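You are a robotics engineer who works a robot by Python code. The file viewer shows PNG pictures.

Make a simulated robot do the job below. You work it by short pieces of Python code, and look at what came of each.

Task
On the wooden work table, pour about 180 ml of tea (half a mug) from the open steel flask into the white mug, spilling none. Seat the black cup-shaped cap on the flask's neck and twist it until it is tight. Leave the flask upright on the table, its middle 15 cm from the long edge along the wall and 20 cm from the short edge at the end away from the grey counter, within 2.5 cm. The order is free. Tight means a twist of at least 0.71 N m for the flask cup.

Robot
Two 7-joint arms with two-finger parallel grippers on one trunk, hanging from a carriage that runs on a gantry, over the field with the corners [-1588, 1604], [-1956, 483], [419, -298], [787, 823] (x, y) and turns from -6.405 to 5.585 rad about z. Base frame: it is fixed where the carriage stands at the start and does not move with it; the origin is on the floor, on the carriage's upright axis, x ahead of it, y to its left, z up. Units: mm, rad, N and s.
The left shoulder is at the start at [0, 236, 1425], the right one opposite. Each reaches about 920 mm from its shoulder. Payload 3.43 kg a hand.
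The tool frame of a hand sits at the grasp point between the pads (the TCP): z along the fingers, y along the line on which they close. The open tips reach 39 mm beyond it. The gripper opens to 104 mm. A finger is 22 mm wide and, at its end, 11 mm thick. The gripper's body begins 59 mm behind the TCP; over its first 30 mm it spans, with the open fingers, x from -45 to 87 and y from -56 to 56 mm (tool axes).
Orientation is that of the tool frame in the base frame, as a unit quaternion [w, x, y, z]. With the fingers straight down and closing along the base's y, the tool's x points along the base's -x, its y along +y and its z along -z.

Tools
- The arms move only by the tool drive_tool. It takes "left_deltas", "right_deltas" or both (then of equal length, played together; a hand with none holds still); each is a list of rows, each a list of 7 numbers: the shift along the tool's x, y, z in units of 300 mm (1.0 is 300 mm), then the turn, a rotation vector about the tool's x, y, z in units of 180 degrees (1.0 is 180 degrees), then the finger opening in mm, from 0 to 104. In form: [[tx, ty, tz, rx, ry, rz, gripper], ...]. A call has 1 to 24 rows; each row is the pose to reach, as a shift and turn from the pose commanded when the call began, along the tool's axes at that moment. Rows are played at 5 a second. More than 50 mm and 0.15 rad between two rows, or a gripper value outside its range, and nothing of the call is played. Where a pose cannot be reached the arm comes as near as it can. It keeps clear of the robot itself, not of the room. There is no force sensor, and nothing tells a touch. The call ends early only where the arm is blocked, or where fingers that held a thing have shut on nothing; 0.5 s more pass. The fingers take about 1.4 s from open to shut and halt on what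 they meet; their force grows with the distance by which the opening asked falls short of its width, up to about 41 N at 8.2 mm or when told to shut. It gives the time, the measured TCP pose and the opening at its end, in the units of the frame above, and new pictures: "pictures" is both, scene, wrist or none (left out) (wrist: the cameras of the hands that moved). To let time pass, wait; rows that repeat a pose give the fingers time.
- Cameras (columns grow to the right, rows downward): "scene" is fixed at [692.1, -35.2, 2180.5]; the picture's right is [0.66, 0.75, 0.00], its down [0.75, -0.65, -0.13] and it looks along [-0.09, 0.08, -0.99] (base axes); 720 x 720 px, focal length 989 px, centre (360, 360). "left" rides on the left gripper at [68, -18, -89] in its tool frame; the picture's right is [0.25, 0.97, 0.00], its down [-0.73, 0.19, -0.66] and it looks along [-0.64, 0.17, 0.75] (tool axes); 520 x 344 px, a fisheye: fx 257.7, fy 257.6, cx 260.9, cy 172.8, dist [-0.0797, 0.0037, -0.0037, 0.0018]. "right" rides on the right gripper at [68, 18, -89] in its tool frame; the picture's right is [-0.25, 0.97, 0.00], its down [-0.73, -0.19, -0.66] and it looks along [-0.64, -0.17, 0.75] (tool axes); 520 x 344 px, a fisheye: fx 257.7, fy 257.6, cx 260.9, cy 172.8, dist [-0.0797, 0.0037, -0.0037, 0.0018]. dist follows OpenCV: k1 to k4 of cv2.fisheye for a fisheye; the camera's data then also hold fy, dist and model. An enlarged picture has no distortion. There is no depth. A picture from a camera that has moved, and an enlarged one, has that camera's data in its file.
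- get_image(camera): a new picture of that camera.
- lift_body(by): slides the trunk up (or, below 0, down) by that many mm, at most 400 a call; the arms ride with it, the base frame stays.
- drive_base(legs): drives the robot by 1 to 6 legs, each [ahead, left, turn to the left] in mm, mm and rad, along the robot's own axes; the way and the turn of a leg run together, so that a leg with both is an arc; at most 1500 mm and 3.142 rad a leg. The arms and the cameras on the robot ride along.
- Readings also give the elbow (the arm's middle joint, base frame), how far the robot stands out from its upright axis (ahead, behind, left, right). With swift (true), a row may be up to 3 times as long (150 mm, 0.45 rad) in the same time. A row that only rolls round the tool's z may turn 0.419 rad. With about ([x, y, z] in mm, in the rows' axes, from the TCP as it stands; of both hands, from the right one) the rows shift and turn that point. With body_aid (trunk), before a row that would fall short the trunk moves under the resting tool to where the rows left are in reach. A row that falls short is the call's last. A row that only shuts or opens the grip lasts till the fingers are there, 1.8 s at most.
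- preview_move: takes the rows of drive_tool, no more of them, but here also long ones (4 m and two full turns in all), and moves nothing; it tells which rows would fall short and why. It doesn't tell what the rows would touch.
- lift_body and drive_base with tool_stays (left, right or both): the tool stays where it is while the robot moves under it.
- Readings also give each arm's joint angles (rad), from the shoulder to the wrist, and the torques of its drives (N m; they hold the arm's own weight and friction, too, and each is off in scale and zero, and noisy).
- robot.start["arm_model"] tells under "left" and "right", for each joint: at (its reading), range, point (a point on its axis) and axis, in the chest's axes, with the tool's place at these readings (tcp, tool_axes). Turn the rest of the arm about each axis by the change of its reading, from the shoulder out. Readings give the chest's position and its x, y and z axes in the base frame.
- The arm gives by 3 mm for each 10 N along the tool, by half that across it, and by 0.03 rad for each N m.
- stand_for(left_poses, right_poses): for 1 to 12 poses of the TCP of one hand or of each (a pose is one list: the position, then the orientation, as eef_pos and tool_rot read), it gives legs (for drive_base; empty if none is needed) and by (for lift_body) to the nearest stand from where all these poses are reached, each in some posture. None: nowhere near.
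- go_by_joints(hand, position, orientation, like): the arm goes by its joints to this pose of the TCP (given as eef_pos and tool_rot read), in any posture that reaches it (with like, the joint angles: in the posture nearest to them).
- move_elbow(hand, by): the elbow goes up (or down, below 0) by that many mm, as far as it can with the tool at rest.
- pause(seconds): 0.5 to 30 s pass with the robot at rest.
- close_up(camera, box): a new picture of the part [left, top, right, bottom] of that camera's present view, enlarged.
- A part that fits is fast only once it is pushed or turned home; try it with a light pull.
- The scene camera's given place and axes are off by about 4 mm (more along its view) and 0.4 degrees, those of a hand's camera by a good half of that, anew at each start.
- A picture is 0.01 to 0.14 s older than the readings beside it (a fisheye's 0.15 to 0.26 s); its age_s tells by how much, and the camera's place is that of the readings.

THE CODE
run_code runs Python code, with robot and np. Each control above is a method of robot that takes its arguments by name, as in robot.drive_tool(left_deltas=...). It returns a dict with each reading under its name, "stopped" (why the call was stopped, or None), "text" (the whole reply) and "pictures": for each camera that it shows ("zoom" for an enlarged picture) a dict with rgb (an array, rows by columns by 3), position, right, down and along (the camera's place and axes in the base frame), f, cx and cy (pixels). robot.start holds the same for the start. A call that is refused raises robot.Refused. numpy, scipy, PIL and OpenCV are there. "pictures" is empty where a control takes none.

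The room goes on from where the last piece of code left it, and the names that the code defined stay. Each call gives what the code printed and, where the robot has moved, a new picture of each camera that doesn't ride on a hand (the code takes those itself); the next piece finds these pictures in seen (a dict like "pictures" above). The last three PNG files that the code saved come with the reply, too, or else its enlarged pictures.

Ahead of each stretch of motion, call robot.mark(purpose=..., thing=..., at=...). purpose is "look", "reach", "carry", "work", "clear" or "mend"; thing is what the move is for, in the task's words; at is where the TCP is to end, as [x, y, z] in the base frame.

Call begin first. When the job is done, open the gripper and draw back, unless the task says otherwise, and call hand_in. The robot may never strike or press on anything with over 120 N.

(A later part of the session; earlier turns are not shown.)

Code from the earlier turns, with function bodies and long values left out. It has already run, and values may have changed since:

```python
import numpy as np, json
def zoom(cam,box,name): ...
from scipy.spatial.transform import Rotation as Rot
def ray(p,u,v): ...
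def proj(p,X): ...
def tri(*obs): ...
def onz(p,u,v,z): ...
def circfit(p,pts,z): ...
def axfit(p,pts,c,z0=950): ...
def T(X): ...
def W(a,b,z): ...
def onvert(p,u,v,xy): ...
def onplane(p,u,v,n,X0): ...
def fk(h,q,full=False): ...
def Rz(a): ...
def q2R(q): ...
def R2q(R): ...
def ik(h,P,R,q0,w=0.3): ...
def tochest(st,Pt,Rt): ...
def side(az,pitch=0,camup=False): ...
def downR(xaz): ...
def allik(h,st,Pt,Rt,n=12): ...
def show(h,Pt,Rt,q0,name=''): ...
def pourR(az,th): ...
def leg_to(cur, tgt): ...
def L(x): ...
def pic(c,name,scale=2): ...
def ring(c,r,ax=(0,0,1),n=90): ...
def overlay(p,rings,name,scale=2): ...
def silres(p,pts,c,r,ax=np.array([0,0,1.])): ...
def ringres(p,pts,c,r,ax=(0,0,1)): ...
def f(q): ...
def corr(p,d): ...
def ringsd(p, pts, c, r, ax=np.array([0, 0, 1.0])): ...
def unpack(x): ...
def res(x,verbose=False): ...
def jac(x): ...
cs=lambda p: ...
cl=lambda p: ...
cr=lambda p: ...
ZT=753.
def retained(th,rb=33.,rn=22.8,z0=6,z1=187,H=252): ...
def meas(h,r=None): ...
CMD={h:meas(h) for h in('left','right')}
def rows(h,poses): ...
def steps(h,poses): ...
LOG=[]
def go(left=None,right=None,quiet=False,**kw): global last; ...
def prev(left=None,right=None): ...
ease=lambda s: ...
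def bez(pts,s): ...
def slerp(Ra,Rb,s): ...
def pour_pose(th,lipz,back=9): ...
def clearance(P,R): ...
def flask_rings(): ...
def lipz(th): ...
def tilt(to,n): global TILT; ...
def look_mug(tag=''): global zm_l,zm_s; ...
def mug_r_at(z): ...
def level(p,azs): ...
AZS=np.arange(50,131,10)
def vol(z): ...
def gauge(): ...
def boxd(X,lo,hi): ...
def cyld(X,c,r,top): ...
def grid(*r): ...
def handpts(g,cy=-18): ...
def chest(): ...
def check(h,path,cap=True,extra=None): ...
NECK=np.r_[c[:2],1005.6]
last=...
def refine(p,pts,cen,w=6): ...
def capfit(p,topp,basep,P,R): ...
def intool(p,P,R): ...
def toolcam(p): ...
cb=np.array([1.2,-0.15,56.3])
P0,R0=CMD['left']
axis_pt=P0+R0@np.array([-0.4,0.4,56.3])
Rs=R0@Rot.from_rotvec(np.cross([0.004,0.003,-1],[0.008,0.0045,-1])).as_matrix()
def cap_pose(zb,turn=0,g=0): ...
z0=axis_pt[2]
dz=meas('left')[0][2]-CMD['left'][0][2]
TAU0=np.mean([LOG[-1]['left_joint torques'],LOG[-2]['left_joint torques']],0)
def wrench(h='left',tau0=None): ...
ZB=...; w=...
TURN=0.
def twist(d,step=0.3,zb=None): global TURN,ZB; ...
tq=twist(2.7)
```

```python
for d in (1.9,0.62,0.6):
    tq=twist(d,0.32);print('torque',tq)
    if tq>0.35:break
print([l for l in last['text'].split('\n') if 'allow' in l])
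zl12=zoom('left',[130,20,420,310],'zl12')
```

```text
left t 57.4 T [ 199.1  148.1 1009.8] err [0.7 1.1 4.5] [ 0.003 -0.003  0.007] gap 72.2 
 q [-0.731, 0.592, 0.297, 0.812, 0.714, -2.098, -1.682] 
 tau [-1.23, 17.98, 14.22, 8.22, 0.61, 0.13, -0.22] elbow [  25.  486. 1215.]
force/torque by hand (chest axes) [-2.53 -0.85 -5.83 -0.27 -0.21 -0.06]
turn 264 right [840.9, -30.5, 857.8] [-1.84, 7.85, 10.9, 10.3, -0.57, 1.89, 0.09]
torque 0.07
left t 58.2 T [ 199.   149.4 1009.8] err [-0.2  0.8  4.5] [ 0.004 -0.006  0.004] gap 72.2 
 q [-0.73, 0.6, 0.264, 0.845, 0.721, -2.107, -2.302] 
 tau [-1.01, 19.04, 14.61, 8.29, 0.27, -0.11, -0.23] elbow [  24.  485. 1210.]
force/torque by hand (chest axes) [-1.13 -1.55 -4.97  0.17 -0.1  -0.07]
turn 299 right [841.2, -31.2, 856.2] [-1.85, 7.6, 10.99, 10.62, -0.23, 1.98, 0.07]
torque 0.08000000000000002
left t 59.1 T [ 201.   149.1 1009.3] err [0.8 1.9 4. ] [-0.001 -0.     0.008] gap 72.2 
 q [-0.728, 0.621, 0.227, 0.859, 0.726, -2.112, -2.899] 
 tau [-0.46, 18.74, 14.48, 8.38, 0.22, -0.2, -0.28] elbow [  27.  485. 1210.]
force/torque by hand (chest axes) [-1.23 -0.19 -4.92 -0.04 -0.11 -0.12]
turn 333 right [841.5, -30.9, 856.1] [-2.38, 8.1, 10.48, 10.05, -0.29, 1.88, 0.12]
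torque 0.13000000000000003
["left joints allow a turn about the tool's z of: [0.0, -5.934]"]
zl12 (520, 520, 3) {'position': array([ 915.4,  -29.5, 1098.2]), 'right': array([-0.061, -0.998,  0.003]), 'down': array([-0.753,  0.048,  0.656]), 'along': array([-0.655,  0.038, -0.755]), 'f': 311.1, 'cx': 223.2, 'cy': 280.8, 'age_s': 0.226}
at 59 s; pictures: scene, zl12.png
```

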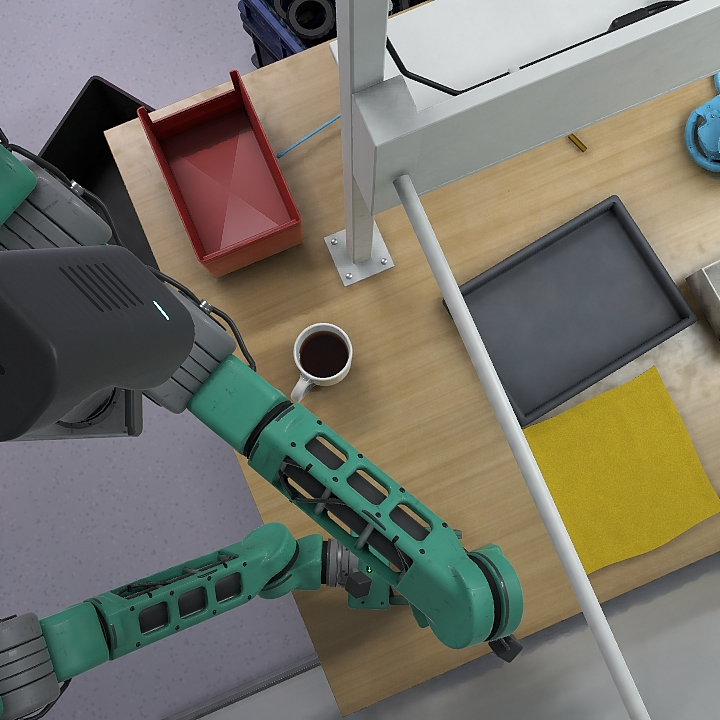

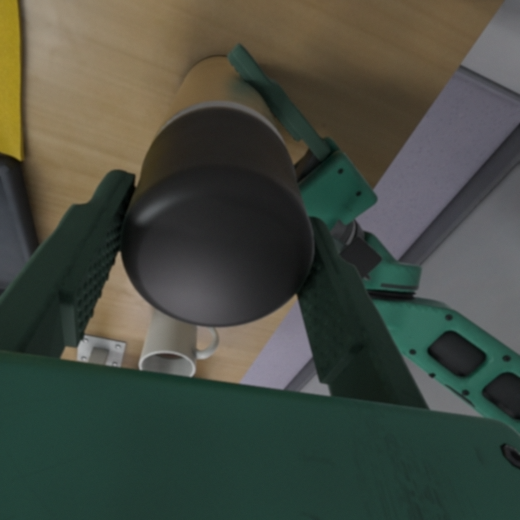

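```python
ZB=953
n=15;path=[cap_pose(ZB,TURN,94),cap_pose(ZB,TURN,94),cap_pose(ZB,TURN,94)]
robot.mark(purpose='work',thing='black cup-shaped cap',at=L(cap_pose(ZB,0)[0]))
path=[cap_pose(ZB,TURN,0),cap_pose(ZB,TURN,94)]+[cap_pose(ZB,TURN*(1-(i+1)/n),94) for i in range(n)]+[cap_pose(ZB,0,0)]
prev(left=path)
go(left=path);TURN=0.;wrench()
zl13=zoom('left',[130,20,420,310],'zl13')
```

```text
left hand would fall short: row 11, 12, 13, 14, 15, 16, 17, 18 (row 11: joint 7 at its end (1 is at the shoulder); short by 1.0 mm and 2.67 rad; another posture of the arm reaches the last pose; with body_aid the robot looks for a place from which the rows are in reach)
left t 64.9 T [ 200.5  149.8 1011.2] err [-0.3  1.1  1.9] [-0.001 -0.     0.004] gap 72.4 
 q [-0.728, 0.49, 0.787, 0.284, 0.611, -1.901, 2.806] 
 tau [-0.43, 21.46, 17.29, 9.56, 0.18, -0.47, -0.06] elbow [  27.  484. 1264.]
force/torque by hand (chest axes) [-2.48  0.54  0.7   0.15 -0.03  0.1 ]
zl13 (520, 520, 3) {'position': array([ 904.9,  -61.1, 1097.8]), 'right': array([-0.502, -0.865,  0.002]), 'down': array([-0.651,  0.379,  0.658]), 'along': array([-0.57 ,  0.329, -0.753]), 'f': 311.1, 'cx': 223.2, 'cy': 280.8, 'age_s': 0.227}
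at 65 s; pictures: scene, zl13.png
```

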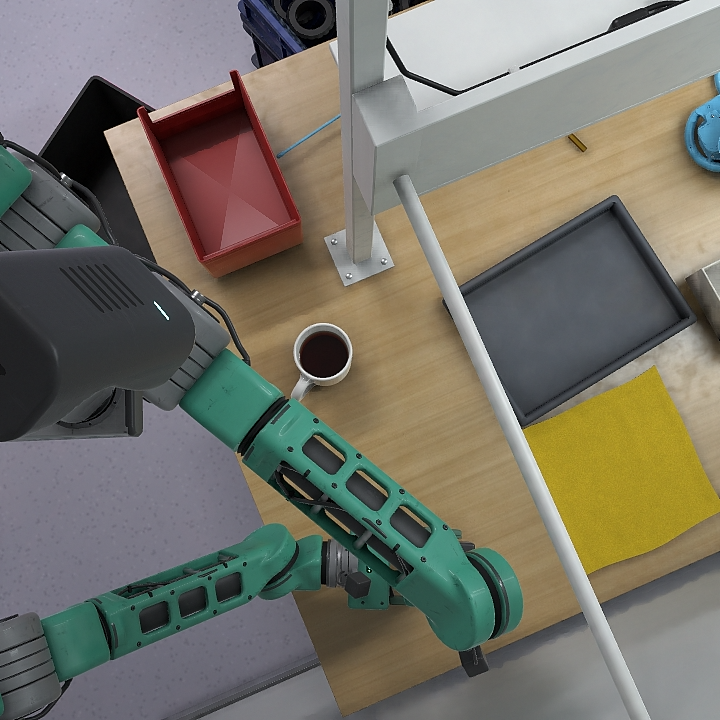

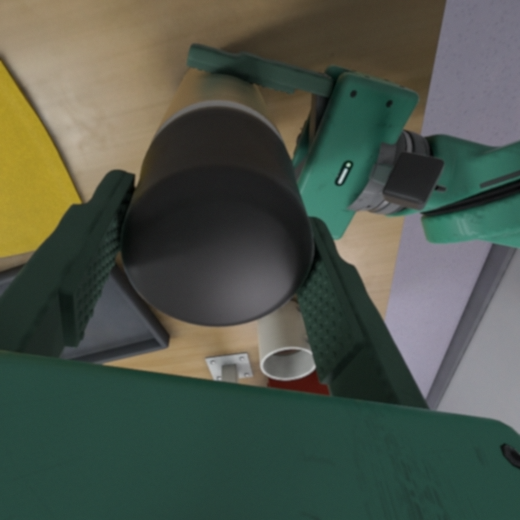

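```python
for i in range(6):
    d=0.95
    tq=twist(d,0.32,ZB-d*4/6.283-(1.5 if i==0 else 0));print('torque',tq)
    if tq>0.3 or last['stopped']:break
zl13=zoom('left',[130,20,420,310],'zl13')
```

```text
left t 66.5 T [ 200.9  149.4 1009.8] err [-0.8  1.   2.6] [-0.004  0.006  0.034] gap 72.4 
 q [-0.728, 0.511, 0.709, 0.363, 0.634, -1.939, 1.904] 
 tau [0.81, 21.13, 16.41, 9.3, -0.63, -0.96, -1.27] elbow [  28.  482. 1259.]
force/torque by hand (chest axes) [ 3.13  0.83 -2.48  0.19  0.06 -1.11]
turn 54 right [843.9, -28.9, 857.5] [-1.84, 4.42, 7.87, 7.68, -0.26, 1.42, 0.19]
torque 1.12
zl13 (520, 520, 3) {'position': array([ 854.4,  -94.6, 1099.3]), 'right': array([-0.992, -0.123,  0.008]), 'down': array([-0.088,  0.751,  0.654]), 'along': array([-0.087,  0.649, -0.756]), 'f': 311.1, 'cx': 223.2, 'cy': 280.8, 'age_s': 0.227}
at 67 s; pictures: scene, zl13.png
```

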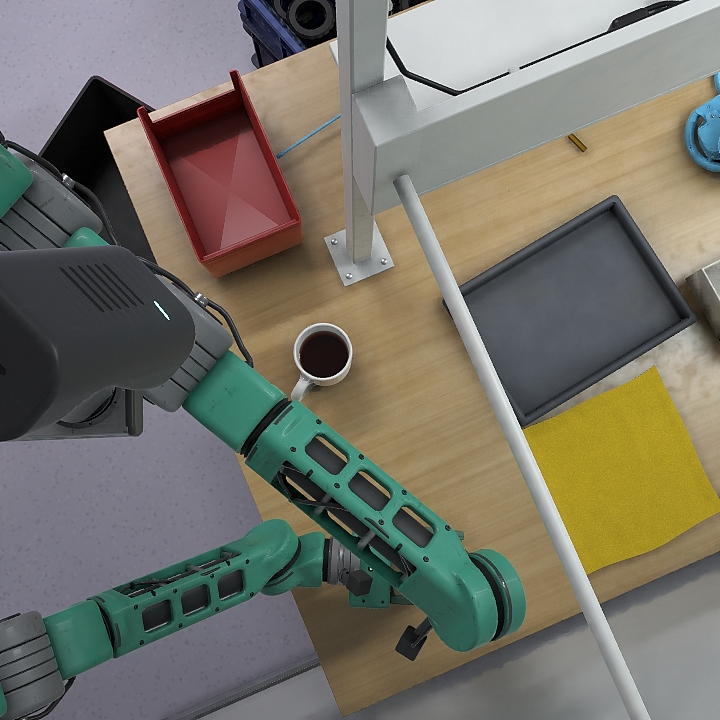

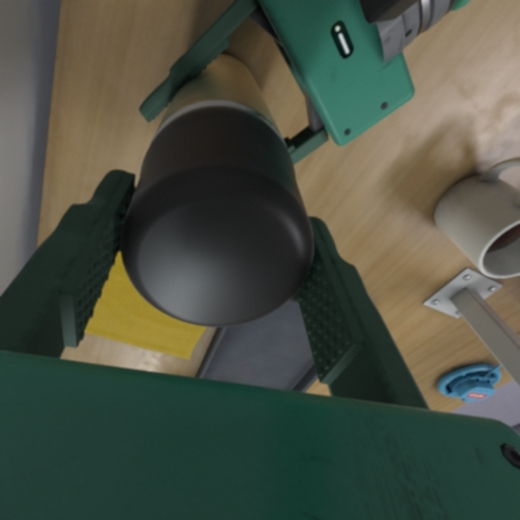

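```python
Pq,Rq=meas('right');dev=Rot.from_matrix(Rq@CMD['right'][1].T).as_rotvec();print('right hand twist',dev)
if dev[2]<-0.022:
    PL,RL=CMD['left'];PR,RR=CMD['right'];n=9
    EL=W(120,290,1130);ER=PR-125*RR[:,2]+[0,0,25]
    lp=[(PL,RL,100),(PL+[0,0,8],RL,100)]+[(bez([PL+[0,0,8],PL+[0,0,90],PL+[0,0,120],EL],ease((i+1)/n)),RL,100) for i in range(n)]
    rp=[(PR,RR,0),(PR,RR,104)]+[(PR+(ER-PR)*ease((i+1)/n),RR,104) for i in range(n)]
    lp[1]=(PL,RL,100)
    NECK0=NECK.copy();print(steps('left',lp),steps('right',rp));check('left',lp,False);t=prev(left=lp,right=rp)
    for P_,R_,g in lp:print(round(cyld(P_+handpts(100)@R_.T,NECK,37.5,1014).min()),end=' ')
```

```text
right hand twist [-0.003 -0.004 -0.029]
[(0, 0.0), (0, 0.0), (16, 0.0), (20, 0.0), (25, 0.0), (25, 0.0), (27, 0.0), (36, 0.0), (43, 0.0), (38, 0.0), (16, 0.0)] [(0, 0.0), (0, 0.0), (4, 0.0), (12, 0.0), (17, 0.0), (20, 0.0), (21, 0.0), (20, 0.0), (17, 0.0), (12, 0.0), (4, 0.0)]
[ 200.  148. 1007.] [-0.73  0.5   0.71  0.37  0.62 -1.93  1.87] 0.0 {'rod': 40, 'neck': 22}
[ 200.  148. 1007.] [-0.73  0.5   0.71  0.37  0.62 -1.93  1.87] 0.0 {'rod': 40, 'neck': 22}
[ 200.  148. 1023.] [-0.73  0.49  0.75  0.38  0.65 -1.97  1.89] 0.0 {'rod': 36, 'neck': 22}
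[ 200.  149. 1044.] [-0.73  0.48  0.8   0.37  0.68 -2.03  1.92] 0.0 {'rod': 35, 'neck': 23}
[ 199.  151. 1069.] [-0.73  0.46  0.87  0.37  0.72 -2.1   1.96] 0.0 {'rod': 36, 'neck': 32}
[ 194.  159. 1092.] [-0.73  0.41  0.96  0.38  0.77 -2.18  2.01] 0.0 {'rod': 41, 'neck': 49}
[ 184.  176. 1111.] [-0.73  0.29  1.11  0.41  0.82 -2.27  2.07] 0.0 {'rod': 51, 'neck': 66}
[ 168.  206. 1122.] [-0.73  0.1   1.29  0.47  0.89 -2.37  2.13] 0.0 {'rod': 67}
[ 147.  243. 1128.] [-0.74 -0.15  1.47  0.57  0.94 -2.44  2.19] 0.0 {}
[ 128.  276. 1130.] [-0.74 -0.37  1.6   0.69  0.98 -2.49  2.23] 0.0 {}
[ 120.  290. 1130.] [-0.74 -0.47  1.65  0.75  0.99 -2.5   2.24] 0.0 {}
every row is in reach
12 12 12 12 19 39 57 69 75 89 99
at 67 s; pictures: scene
```

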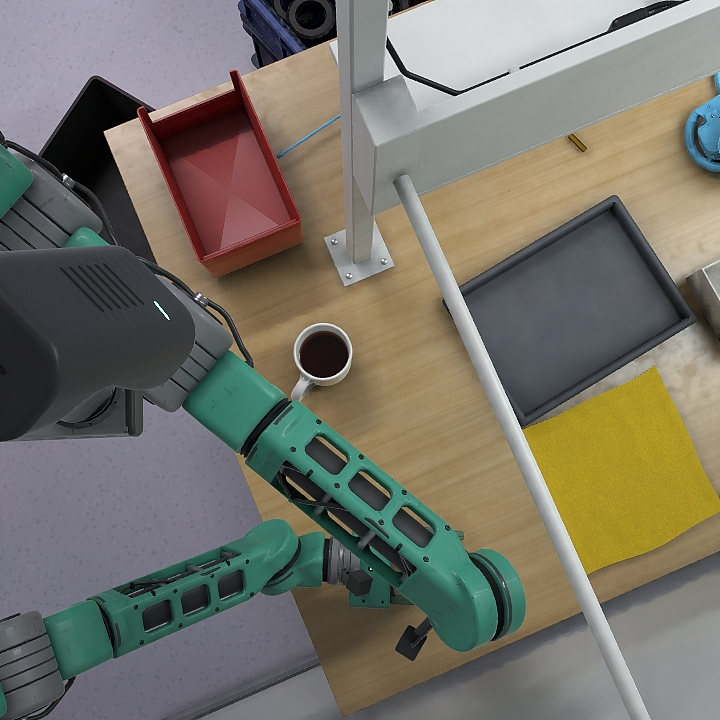

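```python
robot.mark(purpose='clear',thing='steel flask',at=L(EL))
go(left=lp,right=rp)
zs9=zoom('scene',[380,520,520,660],'zs9');R5=pic('right','r5');L5=pic('left','l5')
```

```text
left t 70.7 T [ 120.6  291.2 1129.6] err [-1.   1.  -0.4] [ 0.002 -0.001 -0.002] gap 100.0 
 q [-0.744, -0.426, 1.517, 0.887, 1.063, -2.604, 2.321] 
 tau [-0.24, 12.35, 17.2, 9.55, 0.12, -0.33, -0.09] elbow [ -42.  613. 1232.]
right t 70.7 T [ 82.8 204.3 880.1] err [ 0.6  0.7 -1.5] [-0.001 -0.    -0.001] gap 104.2 
 q [-0.625, -0.88, 0.682, 1.072, 0.614, 1.107, 2.185] 
 tau [-1.8, 0.03, 6.28, 7.94, -0.13, 1.34, 0.15] elbow [-370.  227. 1150.]
zs9 (720, 720, 3) {'position': array([ 692.1,  -35.2, 2180.5]), 'right': array([0.658, 0.753, 0.   ]), 'down': array([ 0.747, -0.653, -0.125]), 'along': array([-0.094,  0.083, -0.992]), 'f': 5086.8, 'cx': -102.9, 'cy': -822.9, 'age_s': 0.061}
at 71 s; pictures: scene, zs9.png, r5.png, l5.png
```

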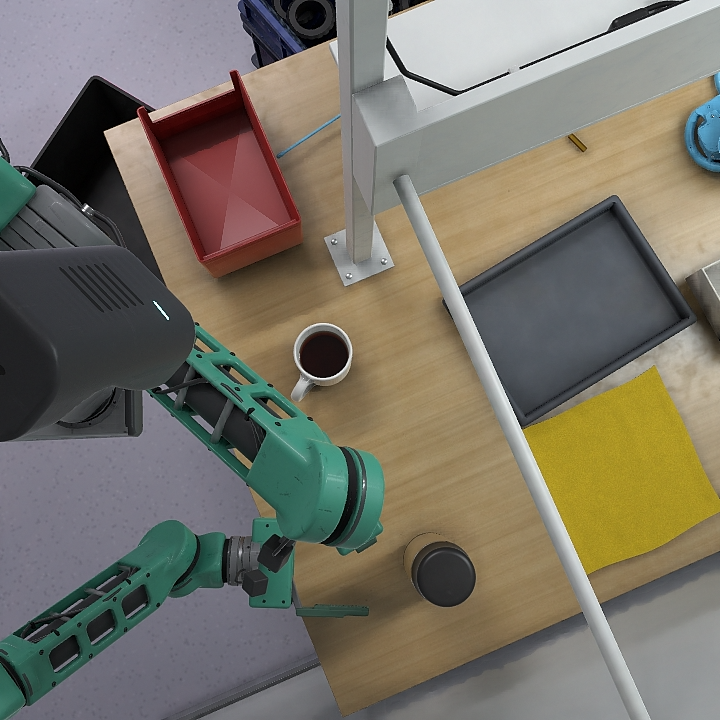

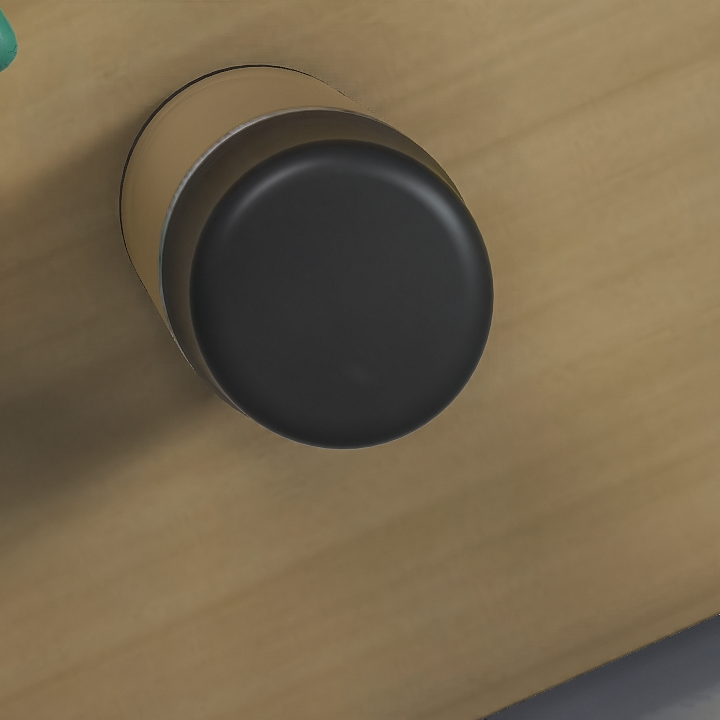

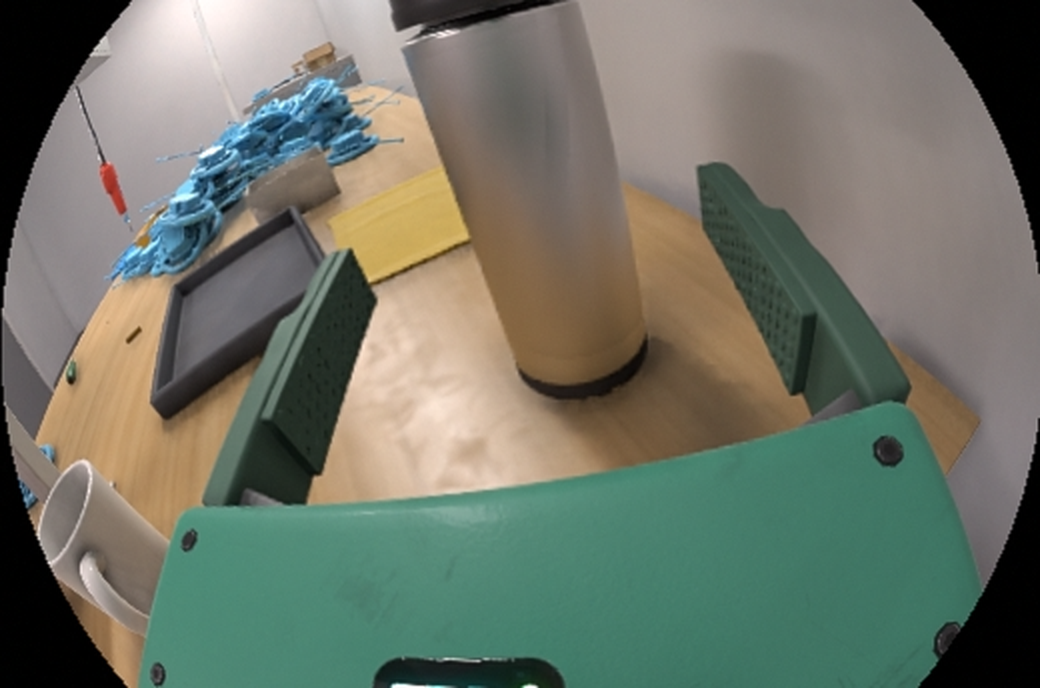

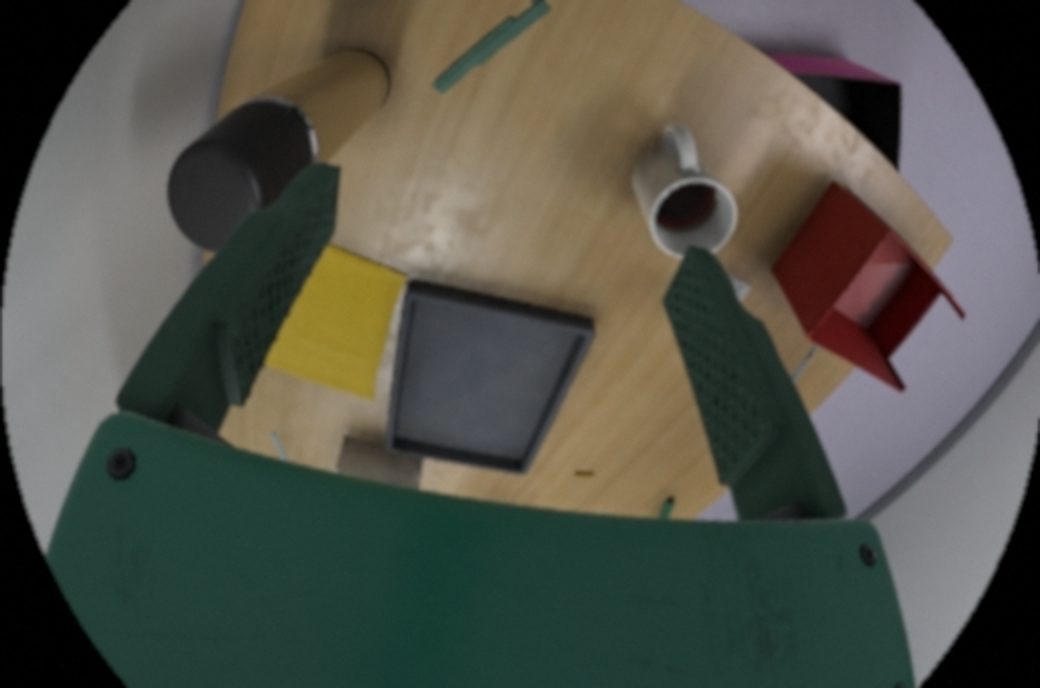

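```python
c,e=circfit(cs(zs9),[(120,210),(130,155),(165,102),(210,73),(260,65),(310,75)],ZT+2);print('base',T([*c[:2],ZT]),c[2],e)
c,e=circfit(cs(zs9),[(190,292),(235,183),(340,140),(450,186),(494,292),(450,402),(343,449),(236,404)],1008);print('cap',T([*c[:2],1008]),c[2],e)
zr9=zoom('right',[180,0,310,70],'zr9')
zs10=zoom('scene',[260,280,560,580],'zs10')
zm_s=robot.close_up(camera='scene',box=[275,305,375,405])['pictures']['zoom'];print(vol(np.median(level(cs(zm_s),AZS))))
```

```text
base [197.585 149.712 753.   ] 38.36896675547204 0.1816315522776435
cap [ 197.189  150.271 1008.   ] 34.28561899795504 0.2303398210746863
zr9 (520, 520, 3) {'position': array([ 709.8, -196.8,  948.7]), 'right': array([ 0.708, -0.661, -0.249]), 'down': array([-0.583, -0.348, -0.734]), 'along': array([ 0.398,  0.665, -0.632]), 'f': 787.1, 'cx': 328.2, 'cy': 779.6, 'age_s': 0.166}
zs10 (720, 720, 3) {'position': array([ 692.1,  -35.2, 2180.5]), 'right': array([0.658, 0.753, 0.   ]), 'down': array([ 0.747, -0.653, -0.125]), 'along': array([-0.094,  0.083, -0.992]), 'f': 2373.8, 'cx': 240.0, 'cy': 192.0, 'age_s': 0.061}
180.32496777812332
at 71 s; pictures: zr9.png, zs10.png
```

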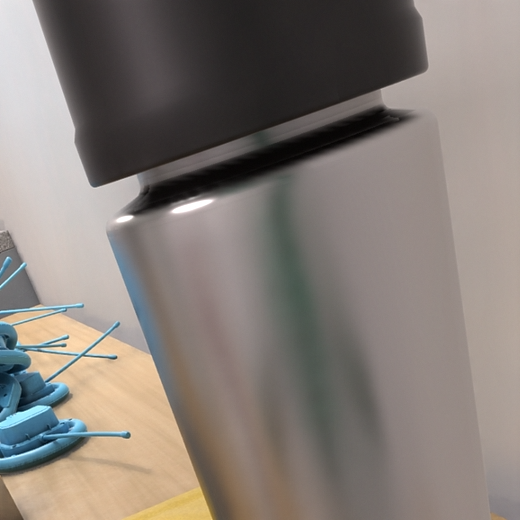

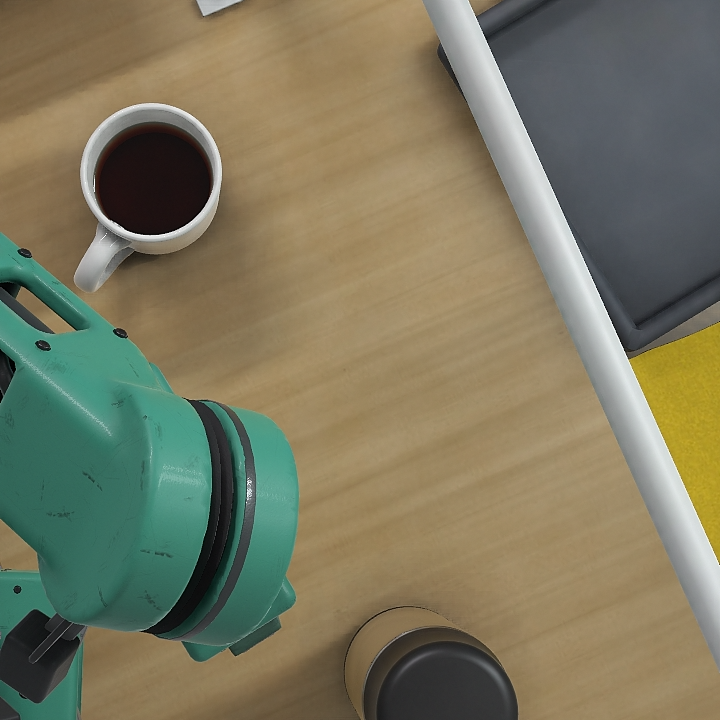

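Request:
hand_in()

```text
Handed in.
```

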